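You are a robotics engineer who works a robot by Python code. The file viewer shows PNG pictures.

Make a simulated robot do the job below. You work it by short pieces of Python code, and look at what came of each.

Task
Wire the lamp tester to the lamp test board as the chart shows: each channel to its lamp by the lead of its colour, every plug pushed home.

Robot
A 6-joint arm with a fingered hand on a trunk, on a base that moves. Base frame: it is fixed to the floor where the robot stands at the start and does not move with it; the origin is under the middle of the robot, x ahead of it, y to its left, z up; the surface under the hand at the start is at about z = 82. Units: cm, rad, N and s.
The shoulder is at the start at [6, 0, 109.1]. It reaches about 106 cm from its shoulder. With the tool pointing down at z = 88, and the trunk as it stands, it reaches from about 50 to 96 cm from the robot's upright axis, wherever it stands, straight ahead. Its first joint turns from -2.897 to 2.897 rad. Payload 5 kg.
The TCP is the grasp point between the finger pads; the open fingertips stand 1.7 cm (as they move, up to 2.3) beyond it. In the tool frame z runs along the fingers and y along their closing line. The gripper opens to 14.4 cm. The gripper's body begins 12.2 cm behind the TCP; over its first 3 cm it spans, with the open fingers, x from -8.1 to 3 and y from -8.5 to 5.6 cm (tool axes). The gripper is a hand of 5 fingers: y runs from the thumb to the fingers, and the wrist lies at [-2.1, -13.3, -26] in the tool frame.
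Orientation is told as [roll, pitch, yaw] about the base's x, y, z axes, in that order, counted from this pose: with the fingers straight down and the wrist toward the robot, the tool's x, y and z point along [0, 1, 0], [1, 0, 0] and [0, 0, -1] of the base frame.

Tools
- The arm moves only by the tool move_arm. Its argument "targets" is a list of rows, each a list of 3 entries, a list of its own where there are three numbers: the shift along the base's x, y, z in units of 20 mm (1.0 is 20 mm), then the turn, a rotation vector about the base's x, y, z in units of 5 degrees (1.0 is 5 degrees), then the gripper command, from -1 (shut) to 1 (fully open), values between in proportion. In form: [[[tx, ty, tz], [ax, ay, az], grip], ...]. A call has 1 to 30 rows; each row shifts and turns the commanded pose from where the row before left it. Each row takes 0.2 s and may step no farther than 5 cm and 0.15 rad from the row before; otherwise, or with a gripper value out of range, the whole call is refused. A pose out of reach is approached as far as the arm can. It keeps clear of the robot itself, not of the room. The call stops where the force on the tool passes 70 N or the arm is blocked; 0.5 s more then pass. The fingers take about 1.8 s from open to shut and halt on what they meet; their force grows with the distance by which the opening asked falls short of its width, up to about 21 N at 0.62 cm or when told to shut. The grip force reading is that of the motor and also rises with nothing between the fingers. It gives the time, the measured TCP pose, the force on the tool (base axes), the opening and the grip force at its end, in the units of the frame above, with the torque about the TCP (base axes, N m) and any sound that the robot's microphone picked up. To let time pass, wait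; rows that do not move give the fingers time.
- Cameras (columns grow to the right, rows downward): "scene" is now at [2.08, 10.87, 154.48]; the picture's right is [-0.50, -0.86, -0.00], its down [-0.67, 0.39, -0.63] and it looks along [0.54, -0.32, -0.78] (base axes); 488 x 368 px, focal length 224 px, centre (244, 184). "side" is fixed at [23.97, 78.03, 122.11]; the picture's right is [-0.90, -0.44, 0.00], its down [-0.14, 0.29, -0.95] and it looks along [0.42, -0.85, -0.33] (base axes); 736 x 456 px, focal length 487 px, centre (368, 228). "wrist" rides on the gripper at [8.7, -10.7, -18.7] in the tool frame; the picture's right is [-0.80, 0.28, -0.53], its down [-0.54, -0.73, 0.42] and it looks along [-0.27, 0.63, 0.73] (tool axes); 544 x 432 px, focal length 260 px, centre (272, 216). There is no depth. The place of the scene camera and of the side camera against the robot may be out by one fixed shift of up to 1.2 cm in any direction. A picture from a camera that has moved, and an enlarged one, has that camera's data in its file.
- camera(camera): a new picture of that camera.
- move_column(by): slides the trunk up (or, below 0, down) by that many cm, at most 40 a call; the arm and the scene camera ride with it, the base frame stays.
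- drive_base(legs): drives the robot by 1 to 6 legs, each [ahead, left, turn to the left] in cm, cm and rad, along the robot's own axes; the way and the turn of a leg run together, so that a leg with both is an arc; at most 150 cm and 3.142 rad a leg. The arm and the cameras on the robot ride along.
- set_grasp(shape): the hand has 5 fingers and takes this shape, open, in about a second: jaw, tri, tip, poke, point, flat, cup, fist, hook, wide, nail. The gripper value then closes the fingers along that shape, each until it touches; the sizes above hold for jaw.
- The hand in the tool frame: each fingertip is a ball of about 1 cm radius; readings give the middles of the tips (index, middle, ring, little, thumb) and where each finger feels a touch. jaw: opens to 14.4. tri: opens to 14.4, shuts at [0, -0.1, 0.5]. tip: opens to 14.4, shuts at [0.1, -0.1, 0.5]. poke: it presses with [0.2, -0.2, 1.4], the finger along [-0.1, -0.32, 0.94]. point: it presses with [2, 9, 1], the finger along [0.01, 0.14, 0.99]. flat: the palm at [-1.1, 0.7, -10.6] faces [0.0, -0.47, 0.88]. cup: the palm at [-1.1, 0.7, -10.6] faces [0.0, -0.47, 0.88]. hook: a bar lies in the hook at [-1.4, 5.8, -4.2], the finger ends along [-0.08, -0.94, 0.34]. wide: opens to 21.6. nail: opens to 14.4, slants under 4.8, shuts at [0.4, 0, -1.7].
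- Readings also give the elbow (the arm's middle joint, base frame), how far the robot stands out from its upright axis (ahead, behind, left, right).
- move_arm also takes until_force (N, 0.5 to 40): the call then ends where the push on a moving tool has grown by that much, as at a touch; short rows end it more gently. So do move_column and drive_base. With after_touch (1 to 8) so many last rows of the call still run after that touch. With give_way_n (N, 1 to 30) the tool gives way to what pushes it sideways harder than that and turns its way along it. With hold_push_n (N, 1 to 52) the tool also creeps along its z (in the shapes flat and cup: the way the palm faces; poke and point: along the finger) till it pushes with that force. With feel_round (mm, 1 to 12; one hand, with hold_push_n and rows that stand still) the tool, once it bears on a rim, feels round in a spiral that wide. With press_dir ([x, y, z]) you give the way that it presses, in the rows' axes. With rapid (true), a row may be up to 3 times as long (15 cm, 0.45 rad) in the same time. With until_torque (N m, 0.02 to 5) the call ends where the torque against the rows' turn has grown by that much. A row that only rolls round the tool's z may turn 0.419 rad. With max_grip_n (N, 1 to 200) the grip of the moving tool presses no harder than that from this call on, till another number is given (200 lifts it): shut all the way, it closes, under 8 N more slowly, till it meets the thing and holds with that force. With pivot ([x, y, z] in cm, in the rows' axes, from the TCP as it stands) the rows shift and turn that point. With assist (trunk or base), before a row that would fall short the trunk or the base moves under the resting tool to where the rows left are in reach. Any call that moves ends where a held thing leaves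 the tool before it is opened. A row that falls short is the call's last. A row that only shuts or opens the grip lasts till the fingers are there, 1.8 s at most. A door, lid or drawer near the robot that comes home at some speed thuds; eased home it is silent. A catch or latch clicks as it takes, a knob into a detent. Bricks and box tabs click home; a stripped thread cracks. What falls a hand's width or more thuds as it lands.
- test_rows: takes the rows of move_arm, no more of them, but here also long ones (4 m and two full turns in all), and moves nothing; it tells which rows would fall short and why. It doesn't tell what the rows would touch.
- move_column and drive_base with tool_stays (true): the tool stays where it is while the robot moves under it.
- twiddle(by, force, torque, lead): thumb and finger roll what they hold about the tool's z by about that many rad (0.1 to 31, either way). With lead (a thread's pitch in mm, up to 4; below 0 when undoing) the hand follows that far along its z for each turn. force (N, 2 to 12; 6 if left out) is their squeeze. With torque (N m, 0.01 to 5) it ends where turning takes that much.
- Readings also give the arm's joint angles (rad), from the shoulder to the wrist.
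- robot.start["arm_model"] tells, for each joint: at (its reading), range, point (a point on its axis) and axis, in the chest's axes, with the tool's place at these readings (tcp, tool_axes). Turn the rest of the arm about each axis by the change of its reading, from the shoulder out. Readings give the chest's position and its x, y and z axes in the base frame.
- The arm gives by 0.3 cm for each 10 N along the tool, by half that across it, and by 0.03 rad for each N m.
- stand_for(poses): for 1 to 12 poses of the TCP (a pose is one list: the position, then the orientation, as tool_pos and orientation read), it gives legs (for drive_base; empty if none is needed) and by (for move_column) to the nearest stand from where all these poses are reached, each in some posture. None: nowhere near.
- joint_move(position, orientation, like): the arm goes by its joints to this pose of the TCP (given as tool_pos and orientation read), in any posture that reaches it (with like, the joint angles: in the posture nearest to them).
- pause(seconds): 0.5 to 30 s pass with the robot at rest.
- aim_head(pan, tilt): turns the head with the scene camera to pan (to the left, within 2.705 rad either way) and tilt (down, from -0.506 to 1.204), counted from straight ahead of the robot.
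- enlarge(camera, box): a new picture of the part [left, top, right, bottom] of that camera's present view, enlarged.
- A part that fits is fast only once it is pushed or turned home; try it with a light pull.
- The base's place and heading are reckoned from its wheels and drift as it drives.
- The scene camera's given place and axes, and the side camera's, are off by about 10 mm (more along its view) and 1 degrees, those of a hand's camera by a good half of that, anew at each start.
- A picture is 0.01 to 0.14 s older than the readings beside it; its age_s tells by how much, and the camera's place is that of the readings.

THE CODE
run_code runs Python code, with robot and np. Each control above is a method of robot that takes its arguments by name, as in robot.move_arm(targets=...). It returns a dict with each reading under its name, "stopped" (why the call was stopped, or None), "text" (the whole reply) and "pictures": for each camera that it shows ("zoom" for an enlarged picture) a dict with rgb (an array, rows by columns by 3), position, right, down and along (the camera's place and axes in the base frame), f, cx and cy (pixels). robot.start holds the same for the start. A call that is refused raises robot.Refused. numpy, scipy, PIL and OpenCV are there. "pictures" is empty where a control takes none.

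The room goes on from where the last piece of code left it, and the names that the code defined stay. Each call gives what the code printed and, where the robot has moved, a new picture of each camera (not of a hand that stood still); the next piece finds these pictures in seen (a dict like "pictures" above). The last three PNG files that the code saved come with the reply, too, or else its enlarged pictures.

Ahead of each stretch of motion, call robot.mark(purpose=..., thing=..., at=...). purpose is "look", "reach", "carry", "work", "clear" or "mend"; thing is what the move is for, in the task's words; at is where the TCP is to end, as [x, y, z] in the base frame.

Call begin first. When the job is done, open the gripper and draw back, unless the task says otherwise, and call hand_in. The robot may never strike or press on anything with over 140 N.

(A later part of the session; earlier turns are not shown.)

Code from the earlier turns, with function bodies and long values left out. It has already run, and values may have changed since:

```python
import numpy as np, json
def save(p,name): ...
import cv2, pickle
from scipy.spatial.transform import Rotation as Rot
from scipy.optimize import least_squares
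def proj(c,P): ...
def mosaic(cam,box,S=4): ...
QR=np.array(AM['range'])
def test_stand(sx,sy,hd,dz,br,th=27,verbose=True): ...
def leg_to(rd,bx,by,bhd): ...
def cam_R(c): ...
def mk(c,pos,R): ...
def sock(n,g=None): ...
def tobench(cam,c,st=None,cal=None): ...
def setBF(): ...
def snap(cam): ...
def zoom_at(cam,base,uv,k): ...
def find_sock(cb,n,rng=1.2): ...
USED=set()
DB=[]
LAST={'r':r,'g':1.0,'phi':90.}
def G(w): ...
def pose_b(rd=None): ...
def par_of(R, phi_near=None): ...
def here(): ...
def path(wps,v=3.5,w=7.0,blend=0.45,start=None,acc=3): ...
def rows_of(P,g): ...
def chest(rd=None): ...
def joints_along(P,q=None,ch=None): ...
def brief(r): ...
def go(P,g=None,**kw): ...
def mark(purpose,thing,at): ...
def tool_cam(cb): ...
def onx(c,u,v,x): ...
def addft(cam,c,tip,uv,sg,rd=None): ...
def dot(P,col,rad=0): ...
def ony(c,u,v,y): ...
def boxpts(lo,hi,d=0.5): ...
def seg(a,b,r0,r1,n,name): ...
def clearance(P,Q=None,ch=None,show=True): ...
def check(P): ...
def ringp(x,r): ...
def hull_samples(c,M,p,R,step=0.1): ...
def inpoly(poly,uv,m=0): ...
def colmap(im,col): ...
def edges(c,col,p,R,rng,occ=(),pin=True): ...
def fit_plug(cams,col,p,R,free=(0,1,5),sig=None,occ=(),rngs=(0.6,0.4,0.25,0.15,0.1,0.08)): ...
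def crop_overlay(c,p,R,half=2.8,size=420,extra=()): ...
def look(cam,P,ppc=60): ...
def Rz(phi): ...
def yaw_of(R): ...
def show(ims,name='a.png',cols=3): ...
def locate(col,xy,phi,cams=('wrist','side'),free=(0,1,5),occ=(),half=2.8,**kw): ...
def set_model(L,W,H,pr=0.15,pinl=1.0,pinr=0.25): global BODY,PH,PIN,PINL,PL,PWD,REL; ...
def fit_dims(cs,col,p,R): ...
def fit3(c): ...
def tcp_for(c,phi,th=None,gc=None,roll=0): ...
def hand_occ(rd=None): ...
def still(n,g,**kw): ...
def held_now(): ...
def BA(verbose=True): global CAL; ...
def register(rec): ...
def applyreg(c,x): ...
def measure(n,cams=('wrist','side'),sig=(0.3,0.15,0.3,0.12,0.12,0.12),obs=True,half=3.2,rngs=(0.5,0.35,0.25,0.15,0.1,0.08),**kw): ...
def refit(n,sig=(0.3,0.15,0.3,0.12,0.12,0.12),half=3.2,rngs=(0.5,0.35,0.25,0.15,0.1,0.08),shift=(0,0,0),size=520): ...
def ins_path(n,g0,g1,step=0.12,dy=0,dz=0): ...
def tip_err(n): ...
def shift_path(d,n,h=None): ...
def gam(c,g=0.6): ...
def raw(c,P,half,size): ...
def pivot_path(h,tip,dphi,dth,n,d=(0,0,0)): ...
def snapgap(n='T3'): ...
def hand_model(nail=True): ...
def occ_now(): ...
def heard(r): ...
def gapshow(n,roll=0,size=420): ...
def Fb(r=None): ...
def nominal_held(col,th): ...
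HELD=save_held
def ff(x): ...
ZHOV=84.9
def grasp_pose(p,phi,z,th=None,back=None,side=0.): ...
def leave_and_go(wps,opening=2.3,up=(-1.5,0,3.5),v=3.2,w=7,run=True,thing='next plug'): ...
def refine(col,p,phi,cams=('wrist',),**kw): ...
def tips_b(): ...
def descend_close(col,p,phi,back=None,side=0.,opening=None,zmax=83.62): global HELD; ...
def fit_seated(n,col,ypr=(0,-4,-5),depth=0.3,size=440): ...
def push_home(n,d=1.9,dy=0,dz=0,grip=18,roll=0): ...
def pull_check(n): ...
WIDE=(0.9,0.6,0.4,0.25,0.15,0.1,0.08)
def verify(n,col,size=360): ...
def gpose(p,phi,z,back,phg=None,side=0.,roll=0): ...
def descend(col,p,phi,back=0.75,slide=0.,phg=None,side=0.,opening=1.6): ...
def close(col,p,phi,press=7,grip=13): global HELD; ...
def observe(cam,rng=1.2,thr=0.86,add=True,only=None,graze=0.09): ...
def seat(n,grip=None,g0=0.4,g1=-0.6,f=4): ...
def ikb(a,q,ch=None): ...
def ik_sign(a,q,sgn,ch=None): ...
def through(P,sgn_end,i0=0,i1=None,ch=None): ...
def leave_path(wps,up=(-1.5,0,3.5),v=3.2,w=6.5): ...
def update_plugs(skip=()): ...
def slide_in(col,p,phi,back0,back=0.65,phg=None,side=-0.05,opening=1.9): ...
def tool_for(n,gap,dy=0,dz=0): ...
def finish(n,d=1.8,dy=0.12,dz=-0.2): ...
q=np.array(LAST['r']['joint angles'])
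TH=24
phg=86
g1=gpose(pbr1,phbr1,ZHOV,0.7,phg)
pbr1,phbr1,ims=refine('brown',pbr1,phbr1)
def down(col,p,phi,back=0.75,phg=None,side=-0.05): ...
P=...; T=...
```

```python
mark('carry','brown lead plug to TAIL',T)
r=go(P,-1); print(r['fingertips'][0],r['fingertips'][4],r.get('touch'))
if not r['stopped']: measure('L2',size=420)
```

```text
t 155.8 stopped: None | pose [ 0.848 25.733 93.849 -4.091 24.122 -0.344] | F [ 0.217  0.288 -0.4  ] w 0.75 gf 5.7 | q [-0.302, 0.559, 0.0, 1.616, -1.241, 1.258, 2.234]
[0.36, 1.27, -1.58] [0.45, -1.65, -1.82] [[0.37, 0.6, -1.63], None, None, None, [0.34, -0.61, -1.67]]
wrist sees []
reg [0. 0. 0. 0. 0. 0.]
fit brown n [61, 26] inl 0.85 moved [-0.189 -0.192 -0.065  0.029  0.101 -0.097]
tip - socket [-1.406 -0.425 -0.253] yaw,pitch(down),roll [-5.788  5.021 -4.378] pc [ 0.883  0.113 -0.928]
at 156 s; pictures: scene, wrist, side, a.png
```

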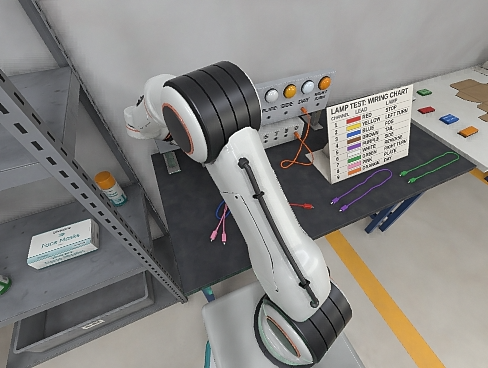

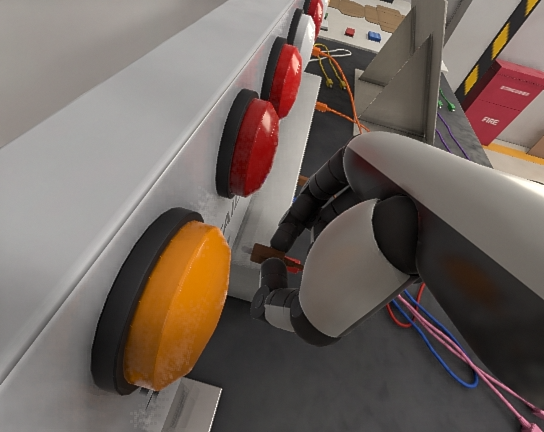

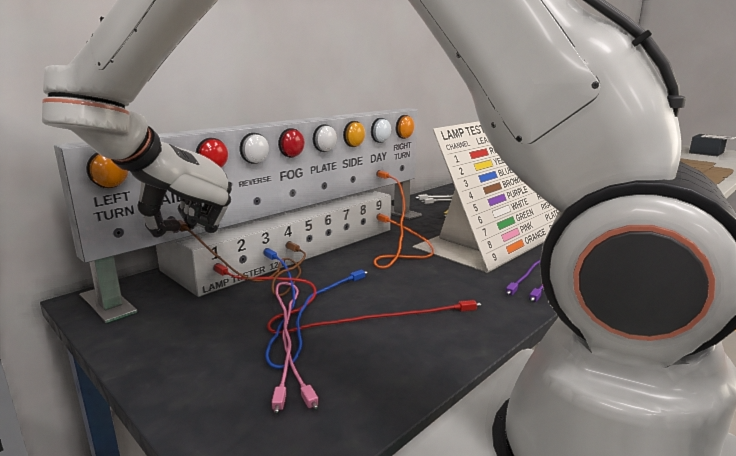

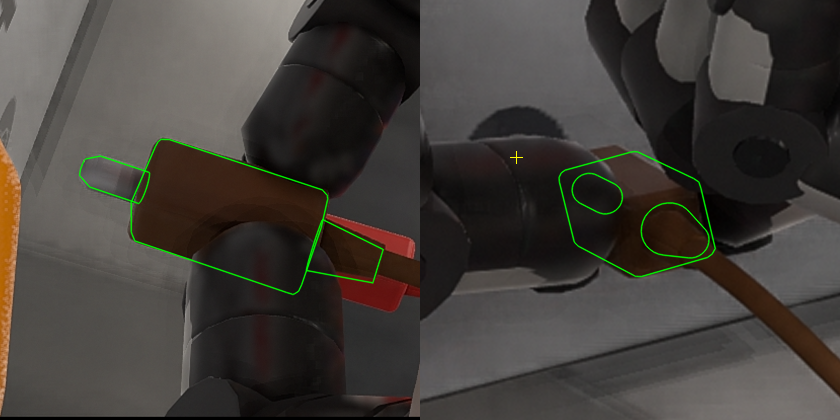

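```python
def bigcrop(c,P,half=2.2,size=700,g=0.5):
    u=proj(c,P); ppc=c['f']/((P-c['position'])@c['along']); k=size/(2*half*ppc)
    d=dict(c); d.pop('cm',None); d['rgb']=cv2.warpAffine(gam(c,g)['rgb'],np.array([[k,0,size/2-k*u[0]+0.5*k-0.5],[0,k,size/2-k*u[1]+0.5*k-0.5]]),(size,size),flags=cv2.INTER_CUBIC)
    d['f']=c['f']*k; d['cx']=size/2+k*(c['cx']-u[0]); d['cy']=size/2+k*(c['cy']-u[1]); return d
pp,RR=held_now(); BS=bigcrop(LAST['cs'][1],pp); show([BS['rgb']])
```

```text
at 156 s; pictures: a.png
```

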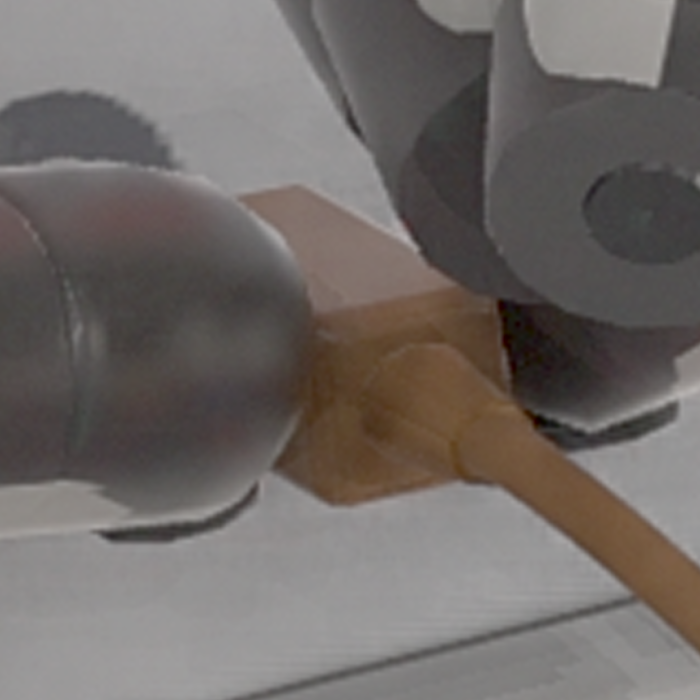

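```python
CN={'tfr':(1.32,-0.58,0.56),'tfl':(1.32,0.58,0.56),'bfl':(1.32,0.58,-0.56),'bfr':(1.32,-0.58,-0.56),'trr':(-1.32,-0.58,0.56),'trl':(-1.32,0.58,0.56),'brl':(-1.32,0.58,-0.56),'brr':(-1.32,-0.58,-0.56),'rel':(-2.35,0,0),'tip':(2.35,0,0)}
def manual_fit(n,pts,edge_cams,sig=(0.3,0.15,0.3,0.15,0.15,0.15)):
    p0,R0=held_now(); E=[(c,[np.array(z) for z in zip(*edges(c,HELD['col'],p0,R0,0.1,occ_now()))]) for c in edge_cams]
    def po(x): return p0+R0@x[:3],R0@Rot.from_rotvec(x[3:]).as_matrix()
    def f(x):
        p,R=po(x); r=[((proj(c,S@R.T+p)-U)*N).sum(1)/ppc*w/0.04 for c,(S,N,U,ppc,w) in E]
        for c,d in pts:
            ppc=c['f']/((p-c['position'])@c['along'])
            r+=[(proj(c,R@np.array(CN[k])+p)-uv)/ppc/0.025 for k,uv in d.items()]
        return np.r_[np.concatenate(r),x/np.array(sig)]
    s=least_squares(f,np.zeros(6),loss='soft_l1'); pp,RR=po(s.x); p,R=pose_b(); HELD['pc']=R.T@(pp-p); HELD['Rc']=R.T@RR
    print('tip - socket',pp+RR[:,0]*2.35-sock(n),'ypr',Rot.from_matrix(RR).as_euler('ZYX',degrees=True),'pc',HELD['pc'])
    show([crop_overlay(c,pp,RR,2.4,400) for c in [gam(c) for c in edge_cams]+[c for c,d in pts]])
manual_fit('L2',[(BS,{'tfr':(300,185),'brl':(338,505),'trr':(492,287),'trl':(322,320),'rel':(490,443)})],[LAST['cs'][0]])
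```

```text
tip - socket [-1.391 -0.247  0.051] ypr [-2.959 -0.062 -1.809] pc [ 0.916  0.05  -1.019]
at 156 s; pictures: a.png
```

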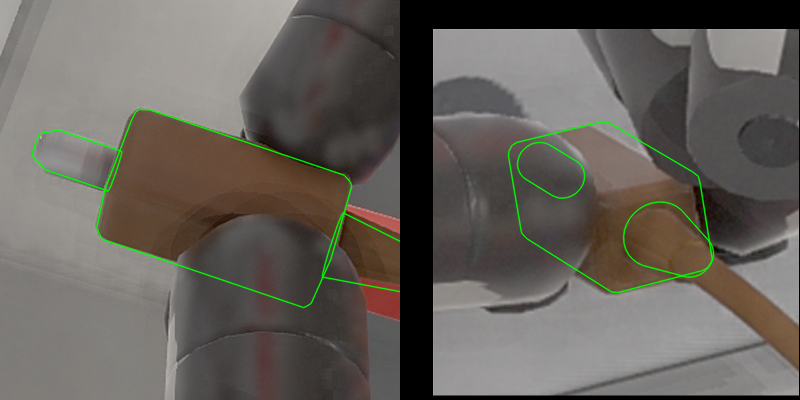

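```python
def seat(n,grip=18,g0=0.4,g1=-0.6,f=4):
    P=ins_path(n,g0,g1,step=0.15); mark('work',HELD['col']+' lead plug into its socket',tool_for(n,-1))
    r=go(P,until_force=f,max_grip_n=grip); e=tip_err(n); print('tip by arm',e,r['fingertips'][0],r['fingertips'][4],r.get('touch'))
    pp,RR=held_now(); cs=[look(k,pp+[1,0,0],70) for k in('wrist','side')]; LAST['cs']=cs
    show([crop_overlay(gam(c),pp,RR,2.6,400,extra=[sock(n)]) for c in cs]); return e
e=seat('L2')
```

```text
t 158.3 stopped: stopped in row 10: the force on the tool changed by as much as was asked; the commanded pose now lies on the row's line, as far along as the tool got | pose [ 2.59  25.811 93.819 -1.57  24.179  0.057] | F [ 0.925 -0.525 -1.   ] w 0.75 gf 15.5 | q [-0.286, 0.578, 0.0, 1.585, -1.232, 1.218, 2.199]
tip by arm [ 0.355 -0.056  0.024] [0.36, 1.27, -1.58] [0.45, -1.65, -1.82] [[0.36, 0.6, -1.45], None, None, None, [0.25, -0.69, -1.45]]
at 158 s; pictures: scene, wrist, side, a.png
```

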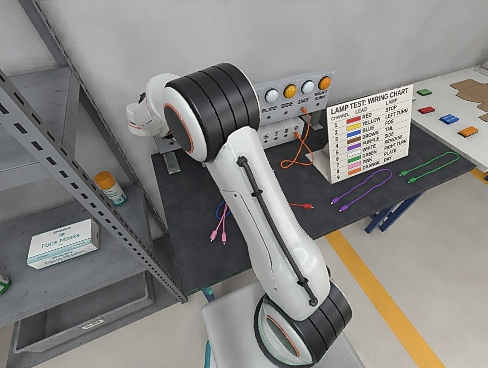

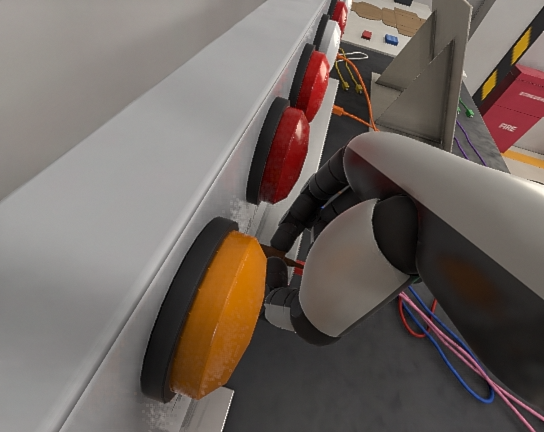

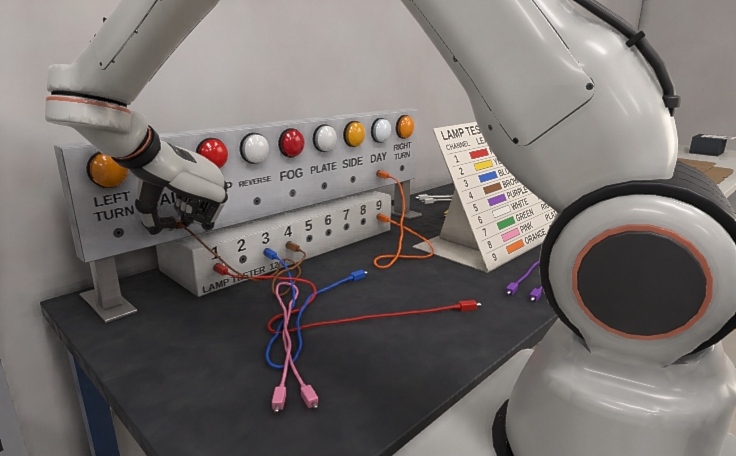

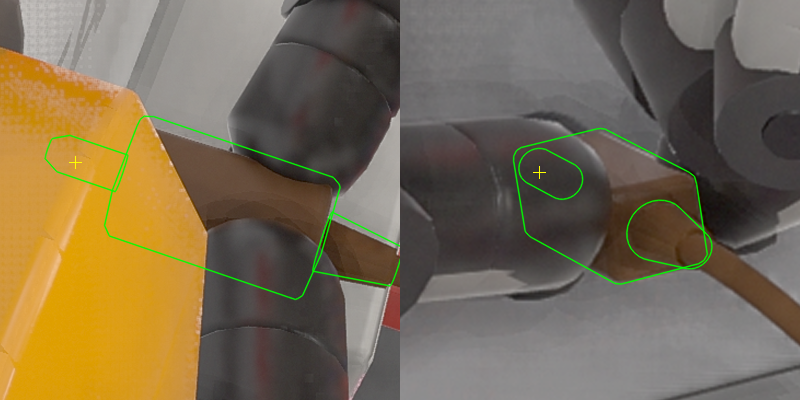

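```python
s=finish('L2',d=1.8,dy=0.1,dz=-0.15); ims=gapshow('L2',size=340)[-1:]
observe('scene',rng=1.0,add=False)
pp1,php1,i4=locate('purple',(-37.5,-16.2),97.6,cams=('scene',),rngs=WIDE)
pp2,php2,i5=locate('purple',(-41.6,-16.9),97.3,cams=('scene',),rngs=WIDE)
pb,phb,i3=locate('blue',(-15.3,0.4),-70,cams=('side',),rngs=(1.5,)+WIDE)
show(ims+[cv2.resize(i,(340,340)) for i in i4+i5+i3],cols=4)
```

```text
t 160.2 stopped: None | pose [ 3.583 25.787 93.779 -1.913 24.236  0.   ] | F [-16.343  -0.514   3.5  ] w 0.88 gf 17.6 | q [-0.283, 0.613, 0.0, 1.532, -1.229, 1.232, 2.183]
['heard: snap'] [0.58, 1.29, -1.6] [0.19, -1.5, -1.92] [[0.44, 0.57, -1.43], None, None, None, [0.02, -0.69, -1.49]]
t 161.3 stopped: None | pose [ 3.379 25.886 93.809 -1.398 24.064  0.115] | F [ 7.668 -1.031  0.8  ] w 0.73 gf 18.2 | q [-0.284, 0.597, 0.0, 1.555, -1.23, 1.223, 2.187]
pull [ 7.668 -1.031  0.8  ] [] [0.48, 1.32, -1.61] [0.24, -1.52, -1.77]
scene sees ['T6', 'T7', 'T8', 'L1', 'L6', 'L7', 'L9']
fit purple n [79] inl 0.62 moved [ 0.226 -0.02   0.023]
  -> [-37.51  -15.973  82.6  ] 98.9
fit purple n [80] inl 0.78 moved [0.154 0.025 0.031]
  -> [-41.644 -16.75   82.6  ] 99.1
fit blue n [72] inl 0.94 moved [ 1.083  0.914 -0.397]
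  -> [-14.071  -0.306  82.6  ] -92.7
at 161 s; pictures: scene, wrist, side, a.png
```

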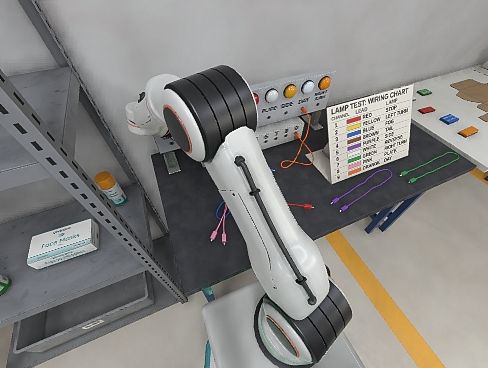

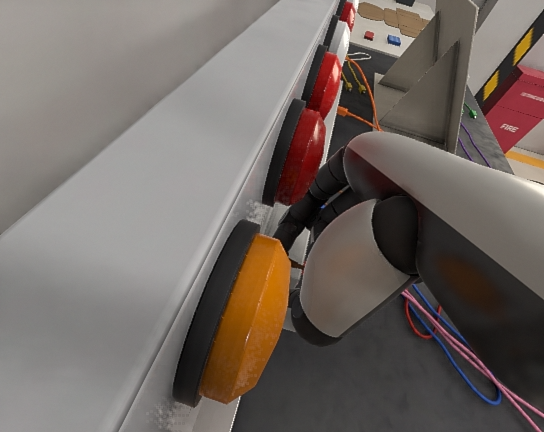

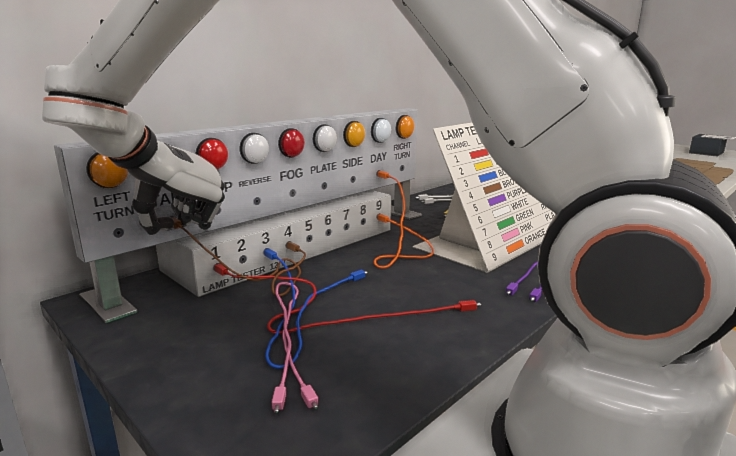

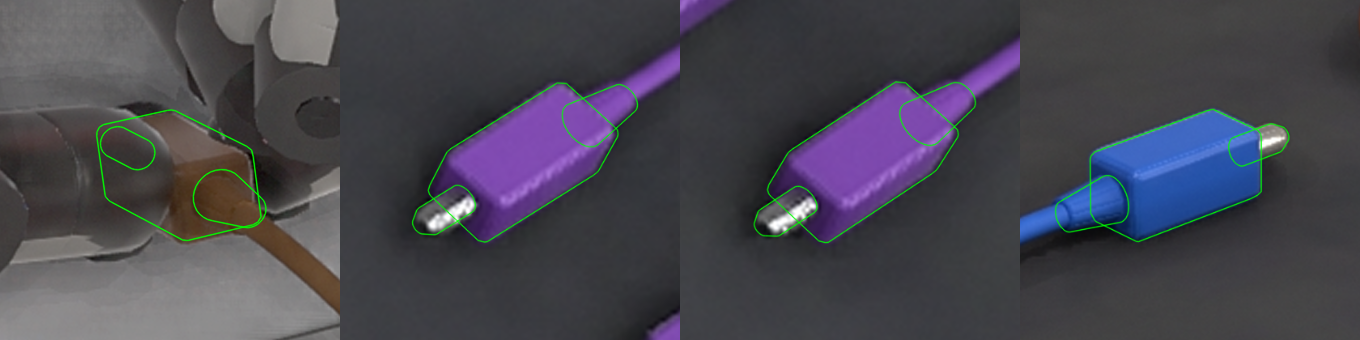

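```python
def pull_check(n):
    d=(max(-Fb()[0],0)+3.5)/21.
    mark('work',HELD['col']+' lead plug in its socket',here()-[d,0,0,0,0,0])
    r=go(shift_path([-d,0,0],3))
    if Fb()[0]<2 and not r['stopped']: r=go(shift_path([-(3.5-Fb()[0])/18,0,0],1))
    print('pull',Fb(),heard(r),r['fingertips'][0],r['fingertips'][4]); USED.add(n); return r
TH=28; ROLL=0
g1=gpose(pp2,php2,ZHOV,2.4)
P=leave_path([(-14,18,100,15,26),(-38,-10,93,85,TH),g1+[0,0,2.5,0,0,0],g1],up=(-2.5,0,2.8),v=3.8); P,Q=through(P,-1,5,-3)
```

```text
rows 25 max dq 0.18 max turn 0.158 tilt 20.0 28.0 roll -6.0 0.0 q end [ 1.341  0.765  0.     1.608 -1.977 -1.535  1.87 ]
clear: [(-0.1, 'indextip', 'plugs', 0), (0.2, 'thumbtip', 'plugs', 3), (0.7, 'thumbtip', 'board', 2), (0.8, 'indextip', 'board', 2), (0.9, 'thumb', 'board', 2), (1.0, 'palm', 'lamps', 3), (1.1, 'curled', 'plugs', 1), (1.3, 'index', 'board', 3), (1.7, 'thumb', 'lamps', 3)]
at 161 s; pictures: none, as the robot has not moved
```

```python
P=leave_path([(-14,18,100,15,26),(-38,-10,93,85,TH),g1+[0,0,2.5,0,0,0],g1],up=(-2.5,0,2.8),v=3.5,w=5.6); P,Q=through(P,-1,5,-3)
mark('reach','purple lead plug',P[-1]); r=go(P,G(2.0))
pp2,php2,ims=refine('purple',pp2,php2); pp1,php1,i1=refine('purple',pp1,php1)
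show([cv2.resize(i,(340,340)) for i in ims+i1]+[verify('L2','brown',340),verify('T1','red',340)],cols=4)
```

```text
rows 28 max dq 0.16 max turn 0.137 tilt 20.0 28.0 roll -6.0 0.0 q end [ 1.341  0.765  0.     1.608 -1.977 -1.535  1.87 ]
clear: [(-0.1, 'indextip', 'plugs', 0), (0.2, 'thumbtip', 'plugs', 3), (0.7, 'thumbtip', 'board', 2), (0.8, 'indextip', 'board', 2), (0.9, 'thumb', 'board', 2), (1.0, 'palm', 'lamps', 3), (1.1, 'curled', 'plugs', 1), (1.3, 'index', 'board', 3), (1.7, 'thumb', 'lamps', 3)]
t 167.2 stopped: None | pose [-20.449  10.705  98.249  36.818  21.658  -5.844] | F [ 0.821  0.075 -0.7  ] w 2.05 gf 0.0 | q [0.229, -0.274, 0.0, 2.562, -1.426, 0.253, 2.016]
fit purple n [69] inl 0.9 moved [-0.085 -0.133  0.029]
  -> [-41.499 -16.813  82.6  ] 100.8
fit purple n [78] inl 0.95 moved [-0.122 -0.108  0.027]
  -> [-37.385 -16.077  82.6  ] 100.5
fit brown n [47] inl 0.57 moved [-0.304  0.062 -0.049  0.085]
L2 front face gap 0.31
fit red n [49] inl 0.66 moved [-0.003  0.106  0.02  -0.057]
T1 front face gap 0.01
at 167 s; pictures: scene, wrist, side, a.png
```

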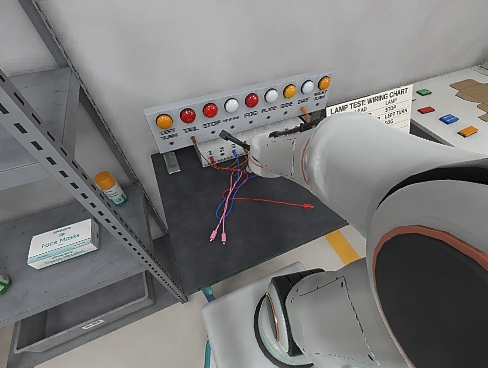

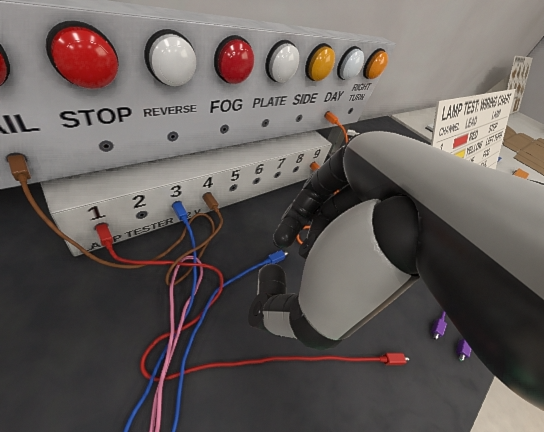

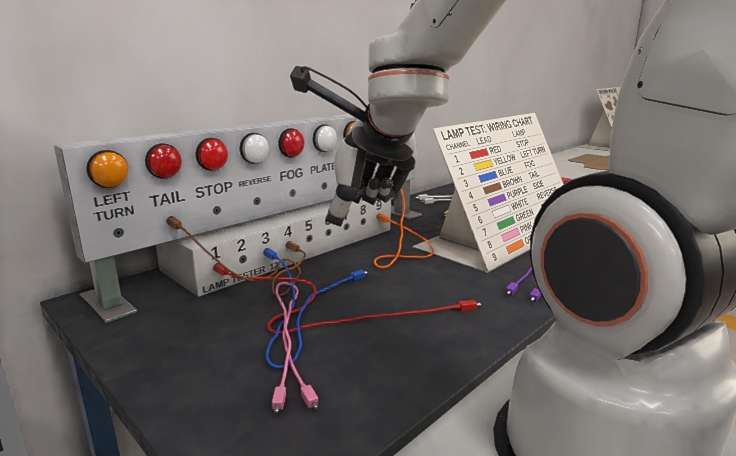

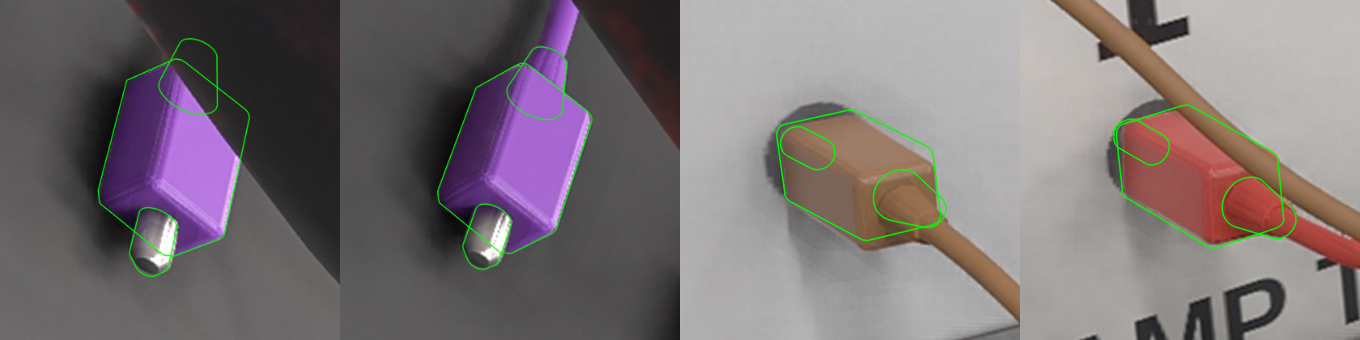

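```python
print(r['text'].split('\n')[-3:])
COL={'T1':'red','L3':'red','T2':'yellow','L1':'yellow','T3':'blue','L5':'blue','T4':'brown','L2':'brown','T5':'purple','L7':'purple','T6':'white','L4':'white','T7':'green','L9':'green','T8':'pink','L6':'pink','T9':'orange','L8':'orange'}
def verify2(ns,cams=('wrist','side'),size=260,rolls={}):
    regs={}
    for k in cams:
        if k!='side': rec=observe(k,rng=0.8,add=False); regs[k]=register(rec); LAST['rec']=rec
    ims=[]
    for n in ns:
        cs=[]
        for k in cams:
            c=look(k,sock(n)-[1.4,0,0],70)
            if c is not None: cs.append(applyreg(c,regs[k]) if k in regs else c)
        cs=[gam(c,0.75) for c in cs]
        try:
            R0=Rot.from_euler('ZYX',[0,-2,rolls.get(n,0)],degrees=True).as_matrix()
            pp,RR=fit_plug(cs,COL[n],sock(n)-R0[:,0]*1.38,R0,(0,1,2,3,4,5),sig=(0.3,0.08,0.08,0.3,0.06,0.06),rngs=(0.25,0.15,0.1,0.08))
            print('  ',n,'front centre - socket',pp+RR[:,0]*1.36-sock(n),'ypr',Rot.from_matrix(RR).as_euler('ZYX',degrees=True))
        except Exception as ex: print(n,'no fit'); pp,RR=sock(n)-[1.36,0,0],np.eye(3)
        ims+=[crop_overlay(c,pp,RR,2.4,size) for c in cs]
    show(ims,cols=3*len(cams) if len(cams)<3 else 6)
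verify2(['L2','T1','T3','T4','T9','L8'],rolls={'T4':22},size=230); DB.append(LAST['rec'])
```

```text
['chest position: [15.37, 43.79, 109.03]', 'chest axes: [[0.9458, -0.3247, -0.0002], [0.3247, 0.9458, -0.0002], [0.0003, 0.0001, 1.0]]', 'head pan, tilt: [-0.4, 0.899]']
wrist sees ['T2', 'T5', 'T6', 'T7', 'T8', 'L3', 'L4', 'L5', 'L6', 'L7', 'L9']
fit brown n [66, 53] inl 0.9 moved [-0.01   0.001 -0.06   0.061 -0.018 -0.008]
   L2 front centre - socket [-0.029 -0.011 -0.036] ypr [-0.506 -3.036  3.5  ]
fit red n [72, 47] inl 0.82 moved [-0.092 -0.01   0.118  0.018  0.062 -0.022]
   T1 front centre - socket [-0.116 -0.04   0.03 ] ypr [-1.237  1.537  1.027]
fit blue n [67, 54] inl 0.89 moved [-0.068  0.124  0.05  -0.087  0.032 -0.055]
   T3 front centre - socket [-0.091  0.047  0.007] ypr [-3.223 -0.328 -4.901]
fit brown n [66, 64] inl 0.85 moved [-0.095  0.128  0.059  0.     0.033 -0.097]
   T4 front centre - socket [-0.122 -0.009  0.007] ypr [-4.457  1.844 22.024]
fit orange n [41, 69] inl 0.94 moved [-0.082  0.12   0.021  0.122  0.013 -0.092]
   T9 front centre - socket [-0.107 -0.004 -0.008] ypr [-5.227 -0.92   7.109]
fit orange n [67, 5] inl 0.97 moved [-0.102  0.001 -0.023  0.051 -0.008  0.003]
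   L8 front centre - socket [-0.121  0.005 -0.016] ypr [ 0.168 -2.48   2.917]
at 167 s; pictures: a.png
```

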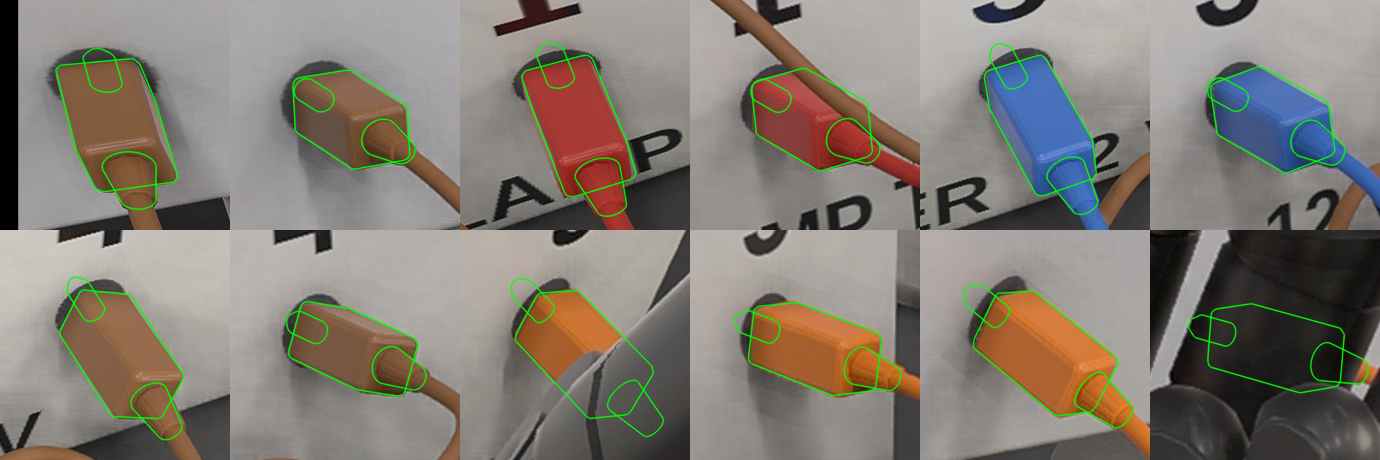

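```python
_through=through
def through(P,sgn_end,i0=0,i1=None,ch=None):
    P,Q=_through(P,sgn_end,i0,i1,ch); m=np.minimum(Q-QR[:,0],QR[:,1]-Q)[1:,[0,1,3,4,5,6]]
    print('joint margin',m.min().round(2),'joint',[1,2,4,5,6,7][m.min(0).argmin()]); LAST['margin']=m.min(); return P,Q
_go=go
def go(P,g=None,**kw):
    r=_go(P,g,**kw); e=np.linalg.norm(here()[:3]-P[-1][:3])
    if e>1.2 and not r['stopped']: print('ENDED SHORT by',round(e,1)); r['stopped']='short'
    return r
LAST['phi']=37
g1=gpose(pp2,php2,ZHOV+0.7,2.4)
P=path([(-21,-2,97,42,25),(-38,-11,92,88,TH),g1+[0,0,2,0,0,0],g1],v=3.2,w=5.6); P,Q=through(P,-1,0,-3)
if LAST['margin']>0.015:
    mark('reach','purple lead plug',P[-1]); r=go(P); print(here()-P[-1])
    pp2,php2,ims=refine('purple',pp2,php2); show(ims)
```

```text
rows 18 max dq 0.15 max turn 0.149 tilt 20.0 28.0 roll -6.0 0.0 q end [ 1.328  0.762  0.     1.587 -1.98  -1.566  1.889]
clear: [(2.5, 'thumbtip', 'table', 18), (2.6, 'indextip', 'table', 18), (2.8, 'thumb', 'table', 18), (3.5, 'index', 'table', 18), (3.7, 'curled', 'table', 18)]
joint margin 0.01 joint 4
at 167 s; pictures: none, as the robot has not moved
```

```python
print(Q[:8,3])
P=path([(-20,-2,96.5,42,25),(-38,-11,92,88,TH),g1+[0,0,2,0,0,0],g1],v=3.0,w=5.2); P,Q=through(P,-1,0,-3); print(Q[:8,3])
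if Q[2:,3].max()<2.56:
    mark('reach','purple lead plug',P[-1]); r=go(P); print(here()-P[-1])
    pp2,php2,ims=refine('purple',pp2,php2); show(ims)
```

```text
[2.56  2.555 2.541 2.516 2.487 2.468 2.46  2.452]
rows 19 max dq 0.14 max turn 0.135 tilt 20.0 28.0 roll -6.0 0.0 q end [ 1.328  0.762  0.     1.587 -1.98  -1.566  1.889]
clear: [(2.5, 'thumbtip', 'table', 19), (2.6, 'indextip', 'table', 19), (2.8, 'thumb', 'table', 19), (3.5, 'index', 'table', 19), (3.7, 'curled', 'table', 19)]
joint margin 0.01 joint 4
[2.56  2.553 2.536 2.505 2.472 2.448 2.438 2.435]
t 172.2 stopped: None | pose [-41.187 -18.733  83.779 100.932  28.075   0.115] | F [0.883 0.202 0.   ] w 2.05 gf 0.0 | q [1.325, 0.763, 0.0, 1.588, -1.983, -1.564, 1.89]
[ 0.007 -0.041 -0.183  0.178  0.075  0.115]
fit purple n [87] inl 0.91 moved [ 0.327  0.194 -0.01 ]
  -> [-41.751 -16.528  82.6  ] 100.2
at 172 s; pictures: scene, wrist, side, a.png
```

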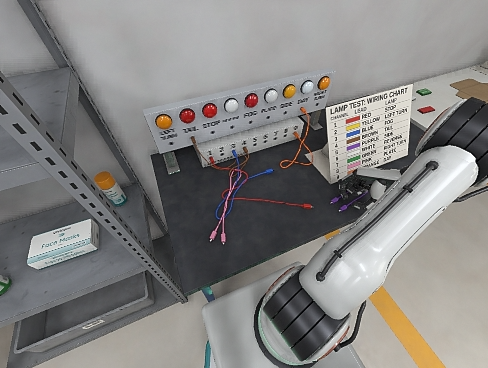

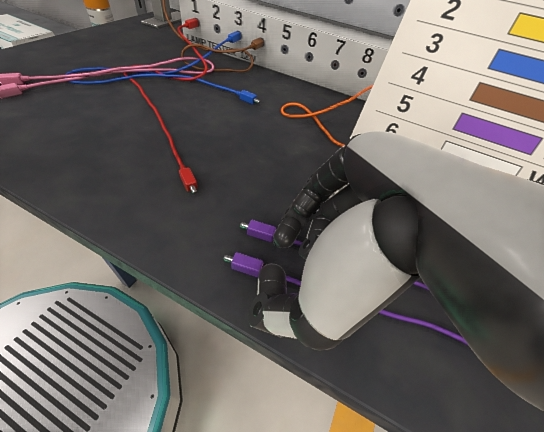

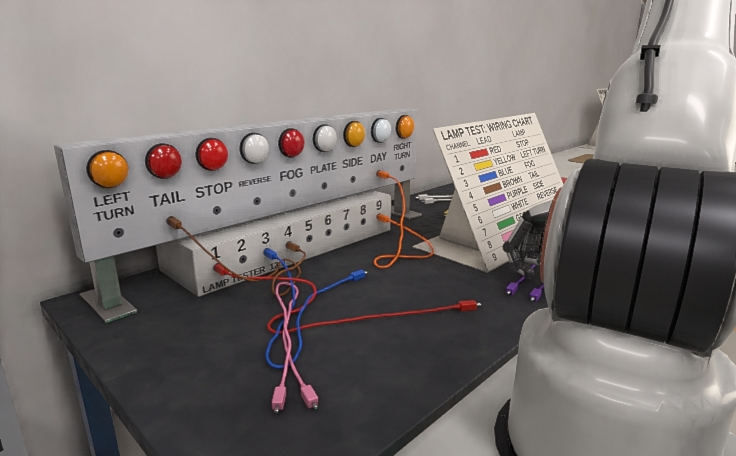

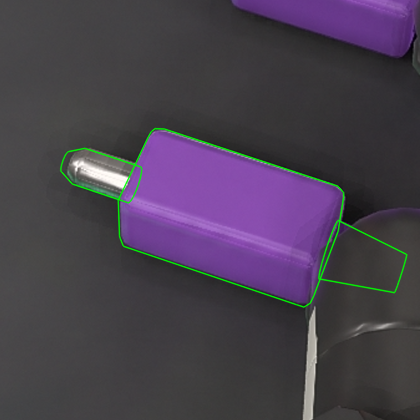

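```python
MT=mosaic('scene',[190,140,325,250],6)
ok=slide_in('purple',pp2,php2,2.5,back=0.75) and close('purple',pp2,php2); print(ok)
save(MT,'b.png')
if ok:
    ROLL=15; T=tool_for('T5',1.2,dz=0.35); h=here()
    P=path([h+[0,0,5,0,0,0],(-36,-10,95,70,TH),(-21,-7,95,25,TH,5),(-7.5,-8,90,3,TH,ROLL),T],v=3,w=5.6); P,Q=through(P,1,3,-3)
```

```text
t 174.2 stopped: None | pose [-41.675 -16.848  81.949 100.36   27.96    0.   ] | F [ 1.047 -0.27   0.8  ] w 2.05 gf 0.0 | q [1.328, 0.752, 0.0, 1.669, -1.991, -1.491, 1.815]
tips z [83.478 83.67 ] behind centre [ 0.818 -0.031] touch None
t 176.8 stopped: None | pose [-41.662 -16.886  81.439 100.36   27.96   -0.344] | F [-0.817 -0.391  6.5  ] w 0.88 gf 13.7 | q [1.33, 0.764, 0.0, 1.663, -1.99, -1.487, 1.806]
tips z [83.166 83.274] [0.56, 1.27, -1.65] [0.3, -1.59, -1.93] touch [[0.3, 0.66, -1.47], None, None, None, [0.25, -0.7, -1.7]]
fit purple n [68] inl 0.85 moved [-0.     0.102 -0.052  0.029]
pc [ 0.879 -0.118 -0.872] ypr in hand [ 1.487 -0.006 -2.612] grip behind centre 0.83
True
rows 25 max dq 0.17 max turn 0.162 tilt 28.0 32.0 roll -4.0 15.0 q end [ 0.297  0.501  0.     1.909 -1.031  0.428  2.23 ]
clear: [(-0.0, 'thumbtip', 'table', 0), (0.1, 'indextip', 'table', 0), (0.3, 'thumb', 'table', 0), (1.0, 'index', 'table', 0), (1.2, 'curled', 'table', 0), (1.3, 'thumb', 'plugs', 25), (1.4, 'thumbtip', 'plugs', 25), (3.3, 'thumbtip', 'tester', 25), (3.4, 'indextip', 'tester', 25)]
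joint margin 0.12 joint 4
at 177 s; pictures: scene, wrist, side, a.png, b.png
```

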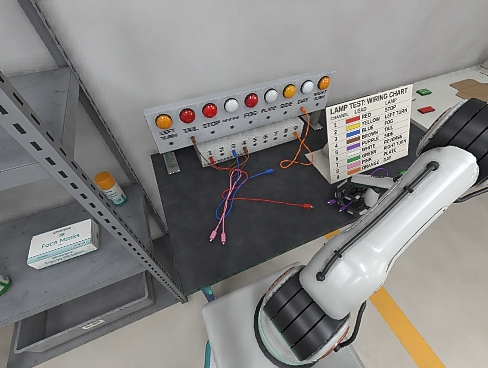

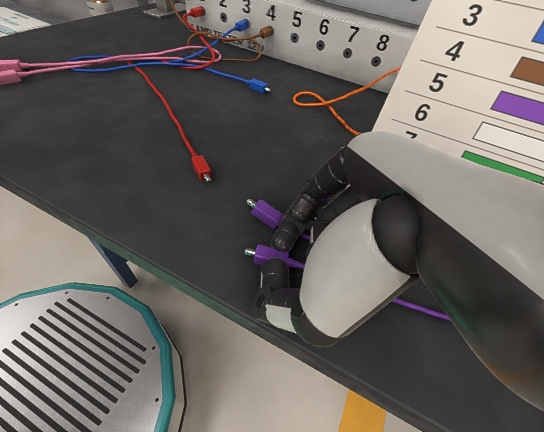

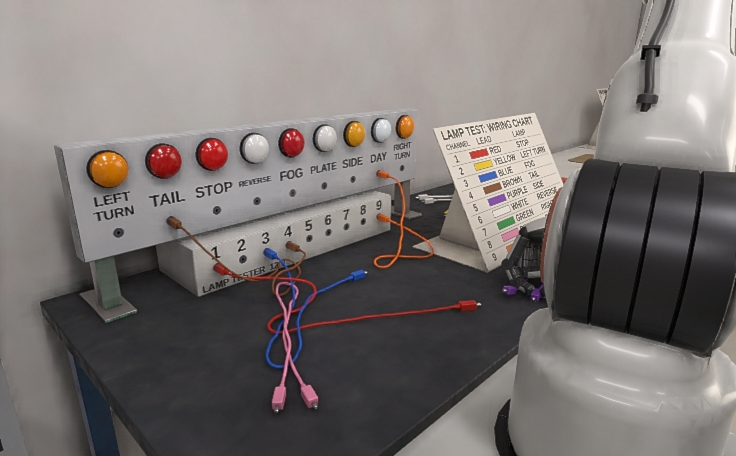

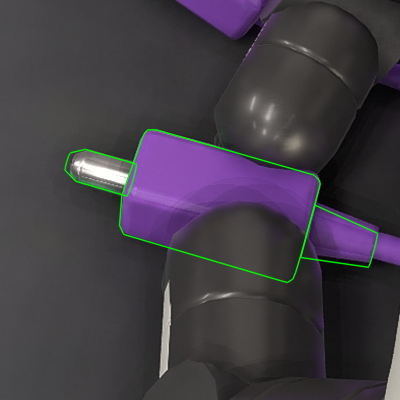

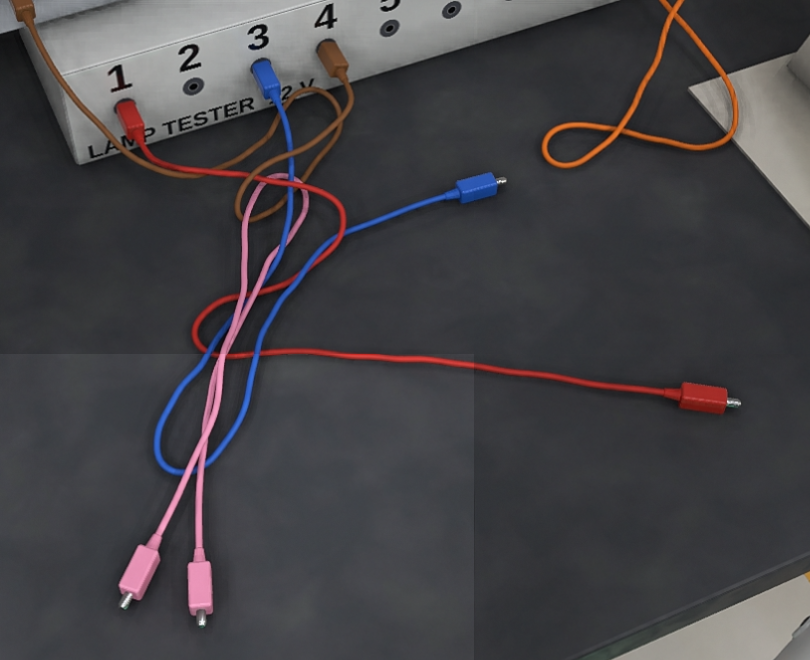

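```python
P=path([h+[0,0,5,0,0,0],(-36,-10,95,70,TH),(-21,-7,95,25,TH,5),(-7.5,-8,90,3,TH,ROLL),T],v=2.9,w=4.8); P,Q=through(P,1,3,-3)
mark('carry','purple lead plug to channel 5',T)
r=go(P,-1); print(r['fingertips'][0],r['fingertips'][4],r.get('touch'))
if not r['stopped']: measure('T5',size=420)
```

```text
rows 28 max dq 0.16 max turn 0.138 tilt 28.0 32.0 roll -4.0 15.0 q end [ 0.297  0.501  0.     1.909 -1.031  0.428  2.23 ]
clear: [(-0.0, 'thumbtip', 'table', 0), (0.1, 'indextip', 'table', 0), (0.3, 'thumb', 'table', 0), (1.0, 'index', 'table', 0), (1.2, 'curled', 'table', 0), (1.3, 'thumb', 'plugs', 28), (1.4, 'thumbtip', 'plugs', 28), (3.3, 'thumbtip', 'tester', 28), (3.4, 'indextip', 'tester', 28)]
joint margin 0.12 joint 4
t 182.9 stopped: None | pose [-3.803  0.247 85.409 -1.799 27.502 15.355] | F [-0.378 -0.132  0.5  ] w 0.81 gf 12.7 | q [0.298, 0.499, 0.0, 1.911, -1.016, 0.424, 2.224]
[0.56, 1.27, -1.65] [0.29, -1.6, -1.75] [[0.31, 0.6, -1.53], None, None, None, [0.33, -0.71, -1.73]]
wrist sees ['T5', 'T6', 'T7', 'T8', 'L4', 'L5', 'L6']
reg [ 0.083  0.032  0.126  0.    -0.     0.001]
fit purple n [65, 23] inl 0.9 moved [-0.334  0.019 -0.108  0.05   0.008  0.007]
tip - socket [-1.416  0.091  0.058] yaw,pitch(down),roll [ 0.277  0.432 15.604] pc [ 0.533 -0.123 -0.932]
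at 183 s; pictures: scene, wrist, side, a.png
```

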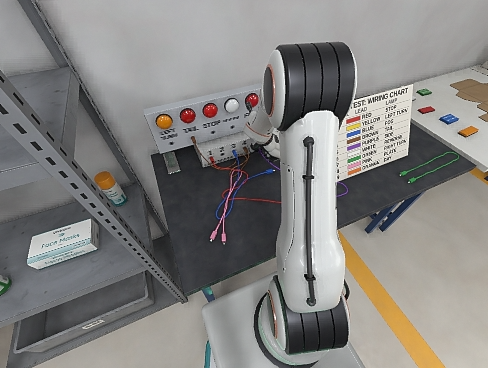

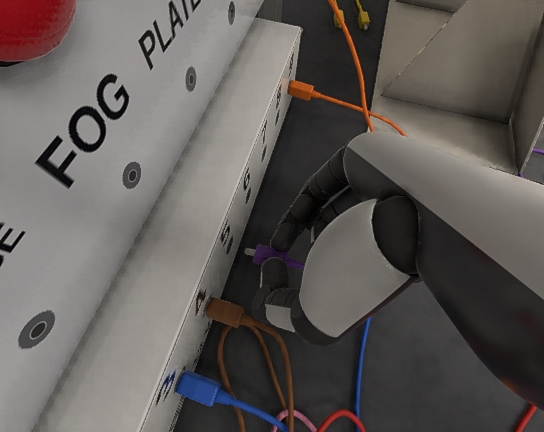

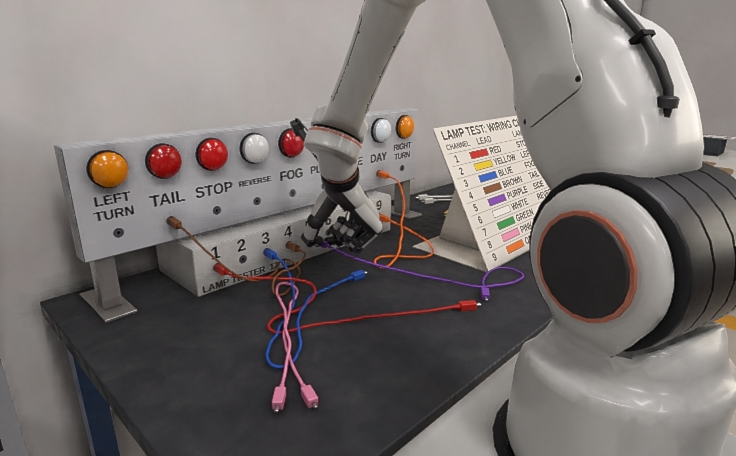

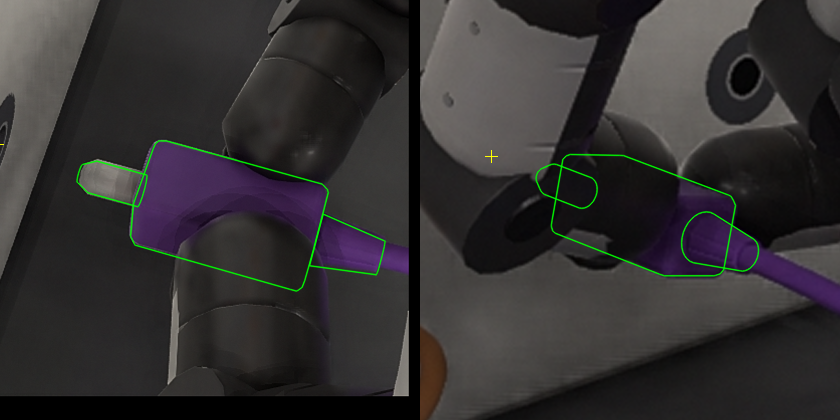

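```python
DB.append(LAST['rec'])
def insert(n,d=1.8,dy=0.12,dz=-0.2):
    e=seat(n); r=LAST['r']
    if e[0]<0.2 or e[0]>0.55 or r['grasp_force']<11 or not r['stopped']: print('not pushing'); return False
    s=finish(n,d,dy,dz); show(gapshow(n,size=340)); return s
s=insert('T5')
```

```text
t 185.5 stopped: stopped in row 10: the force on the tool changed by as much as was asked; the commanded pose now lies on the row's line, as far along as the tool got | pose [-2.159  0.27  85.239 -2.085 27.788 14.954] | F [ 0.575 -0.435  0.7  ] w 0.76 gf 17.7 | q [0.284, 0.536, 0.0, 1.859, -1.026, 0.449, 2.231]
tip by arm [ 0.222  0.107 -0.1  ] [0.56, 1.27, -1.65] [0.29, -1.45, -1.79] [[0.23, 0.57, -1.34], None, None, None, [0.28, -0.68, -1.51]]
t 187.3 stopped: None | pose [-1.185  0.302 84.879 -2.372 27.731 14.897] | F [-15.48   -1.166   1.8  ] w 0.81 gf 18.1 | q [0.278, 0.565, 0.0, 1.819, -1.007, 0.466, 2.211]
[] [0.56, 1.27, -1.65] [0.2, -1.54, -1.95] [[0.26, 0.58, -1.25], None, None, None, [0.01, -0.68, -1.41]]
t 188.2 stopped: None | pose [-0.675  0.268 84.949 -2.429 27.617 14.954] | F [-19.622   0.989   1.4  ] w 0.8 gf 17.5 | q [0.274, 0.576, 0.0, 1.801, -0.995, 0.473, 2.197]
[] [0.58, 1.37, -1.65] [-0.11, -1.42, -1.89]
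at 188 s; pictures: scene, wrist, side, a.png
```

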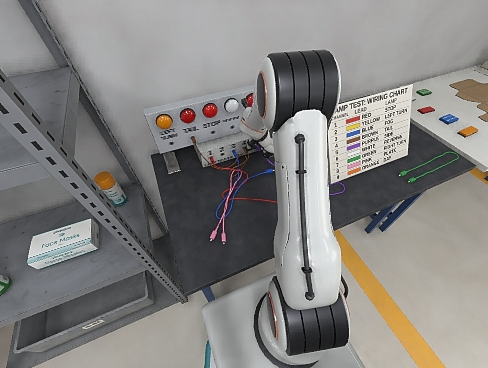

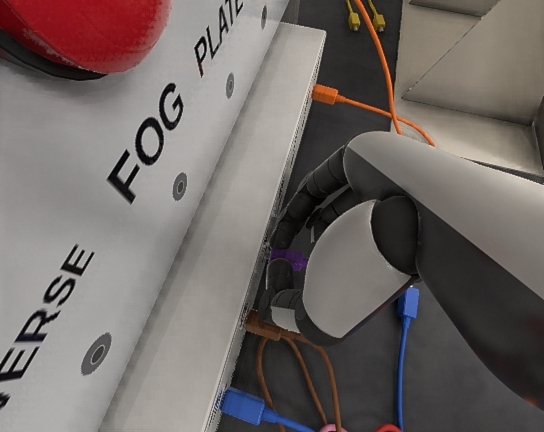

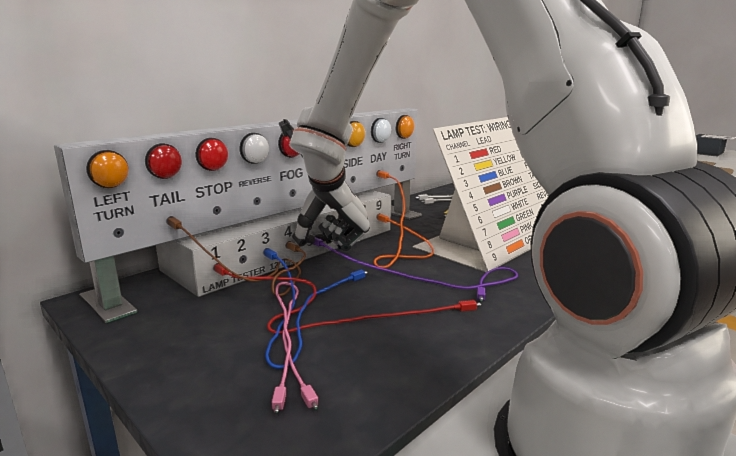

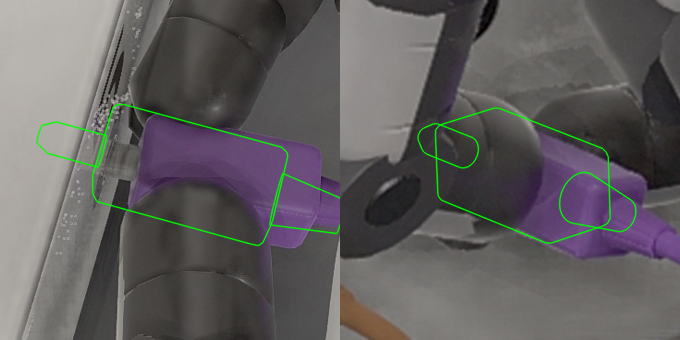

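```python
h=here(); mark('mend','purple lead plug in channel 5',h-[1.5,0,0,0,0,0])
P=np.array([h+[d,0,z,0,0,0] for d,z in((0,0),(-0.3,0),(-0.6,0),(-0.85,0),(-0.9,0),(-1.0,0),(-1.4,0.03),(-1.8,0.05),(-2.05,0.05))])
r=go(P,[-1,-1,-1]+[G(1.7)]*5); print(r['fingertips'][0],r['fingertips'][4],r.get('touch'))
rec=observe('wrist',rng=0.6,add=False); xr=register(rec); print(xr)
def fit_seated(n,col,ypr=(0,-4,-5),depth=0.3,size=400,xr=np.zeros(6)):
    c=applyreg(look('wrist',sock(n)-[1.5,0,0],70),xr); c2=look('side',sock(n)-[2,0,0],80); cs=[gam(c,0.75),gam(c2,0.75)]; LAST['cs']=cs
    R0_=Rot.from_euler('ZYX',ypr,degrees=True).as_matrix(); p0_=sock(n)+[depth,0,0]-R0_[:,0]*2.35
    pp,RR=fit_plug(cs,col,p0_,R0_,(0,1,2,3,4,5),sig=(0.2,0.15,0.1,0.3,0.08,0.1),occ=occ_now(),rngs=(0.35,0.25,0.15,0.1,0.08))
    print('tip',pp+RR[:,0]*2.35-sock(n),'ypr',Rot.from_matrix(RR).as_euler('ZYX',degrees=True),'rear',pp-RR[:,0]*1.35-sock(n),'tips mid - centre',tips_b().mean(0)+xr[:3]-pp)
    show([crop_overlay(c_,pp,RR,2.8,size,extra=[sock(n)]) for c_ in cs]); return pp,RR
pp,RR=fit_seated('T5','purple',(6,-2,10),0.4,xr=xr)
```

```text
t 191.1 stopped: None | pose [-2.017  0.288 85.099 -2.2   27.788 14.954] | F [-0.501 -0.387  0.4  ] w 1.71 gf 0.0 | q [0.281, 0.541, 0.0, 1.852, -1.026, 0.452, 2.232]
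[0.5, 1.87, -1.64] [0.24, -1.96, -1.74] None
wrist sees ['T6', 'T7', 'T8', 'L4', 'L5', 'L6']
[ 0.101 -0.044  0.08   0.    -0.002 -0.   ]
fit purple n [64, 28] inl 0.95 moved [ 0.077  0.133 -0.102  0.05  -0.015 -0.05 ]
tip [ 0.472  0.036 -0.064] ypr [ 3.048 -2.26  12.948] rear [-3.219 -0.161 -0.21 ] tips mid - centre [-0.519 -0.036  0.558]
at 191 s; pictures: scene, wrist, side, a.png
```

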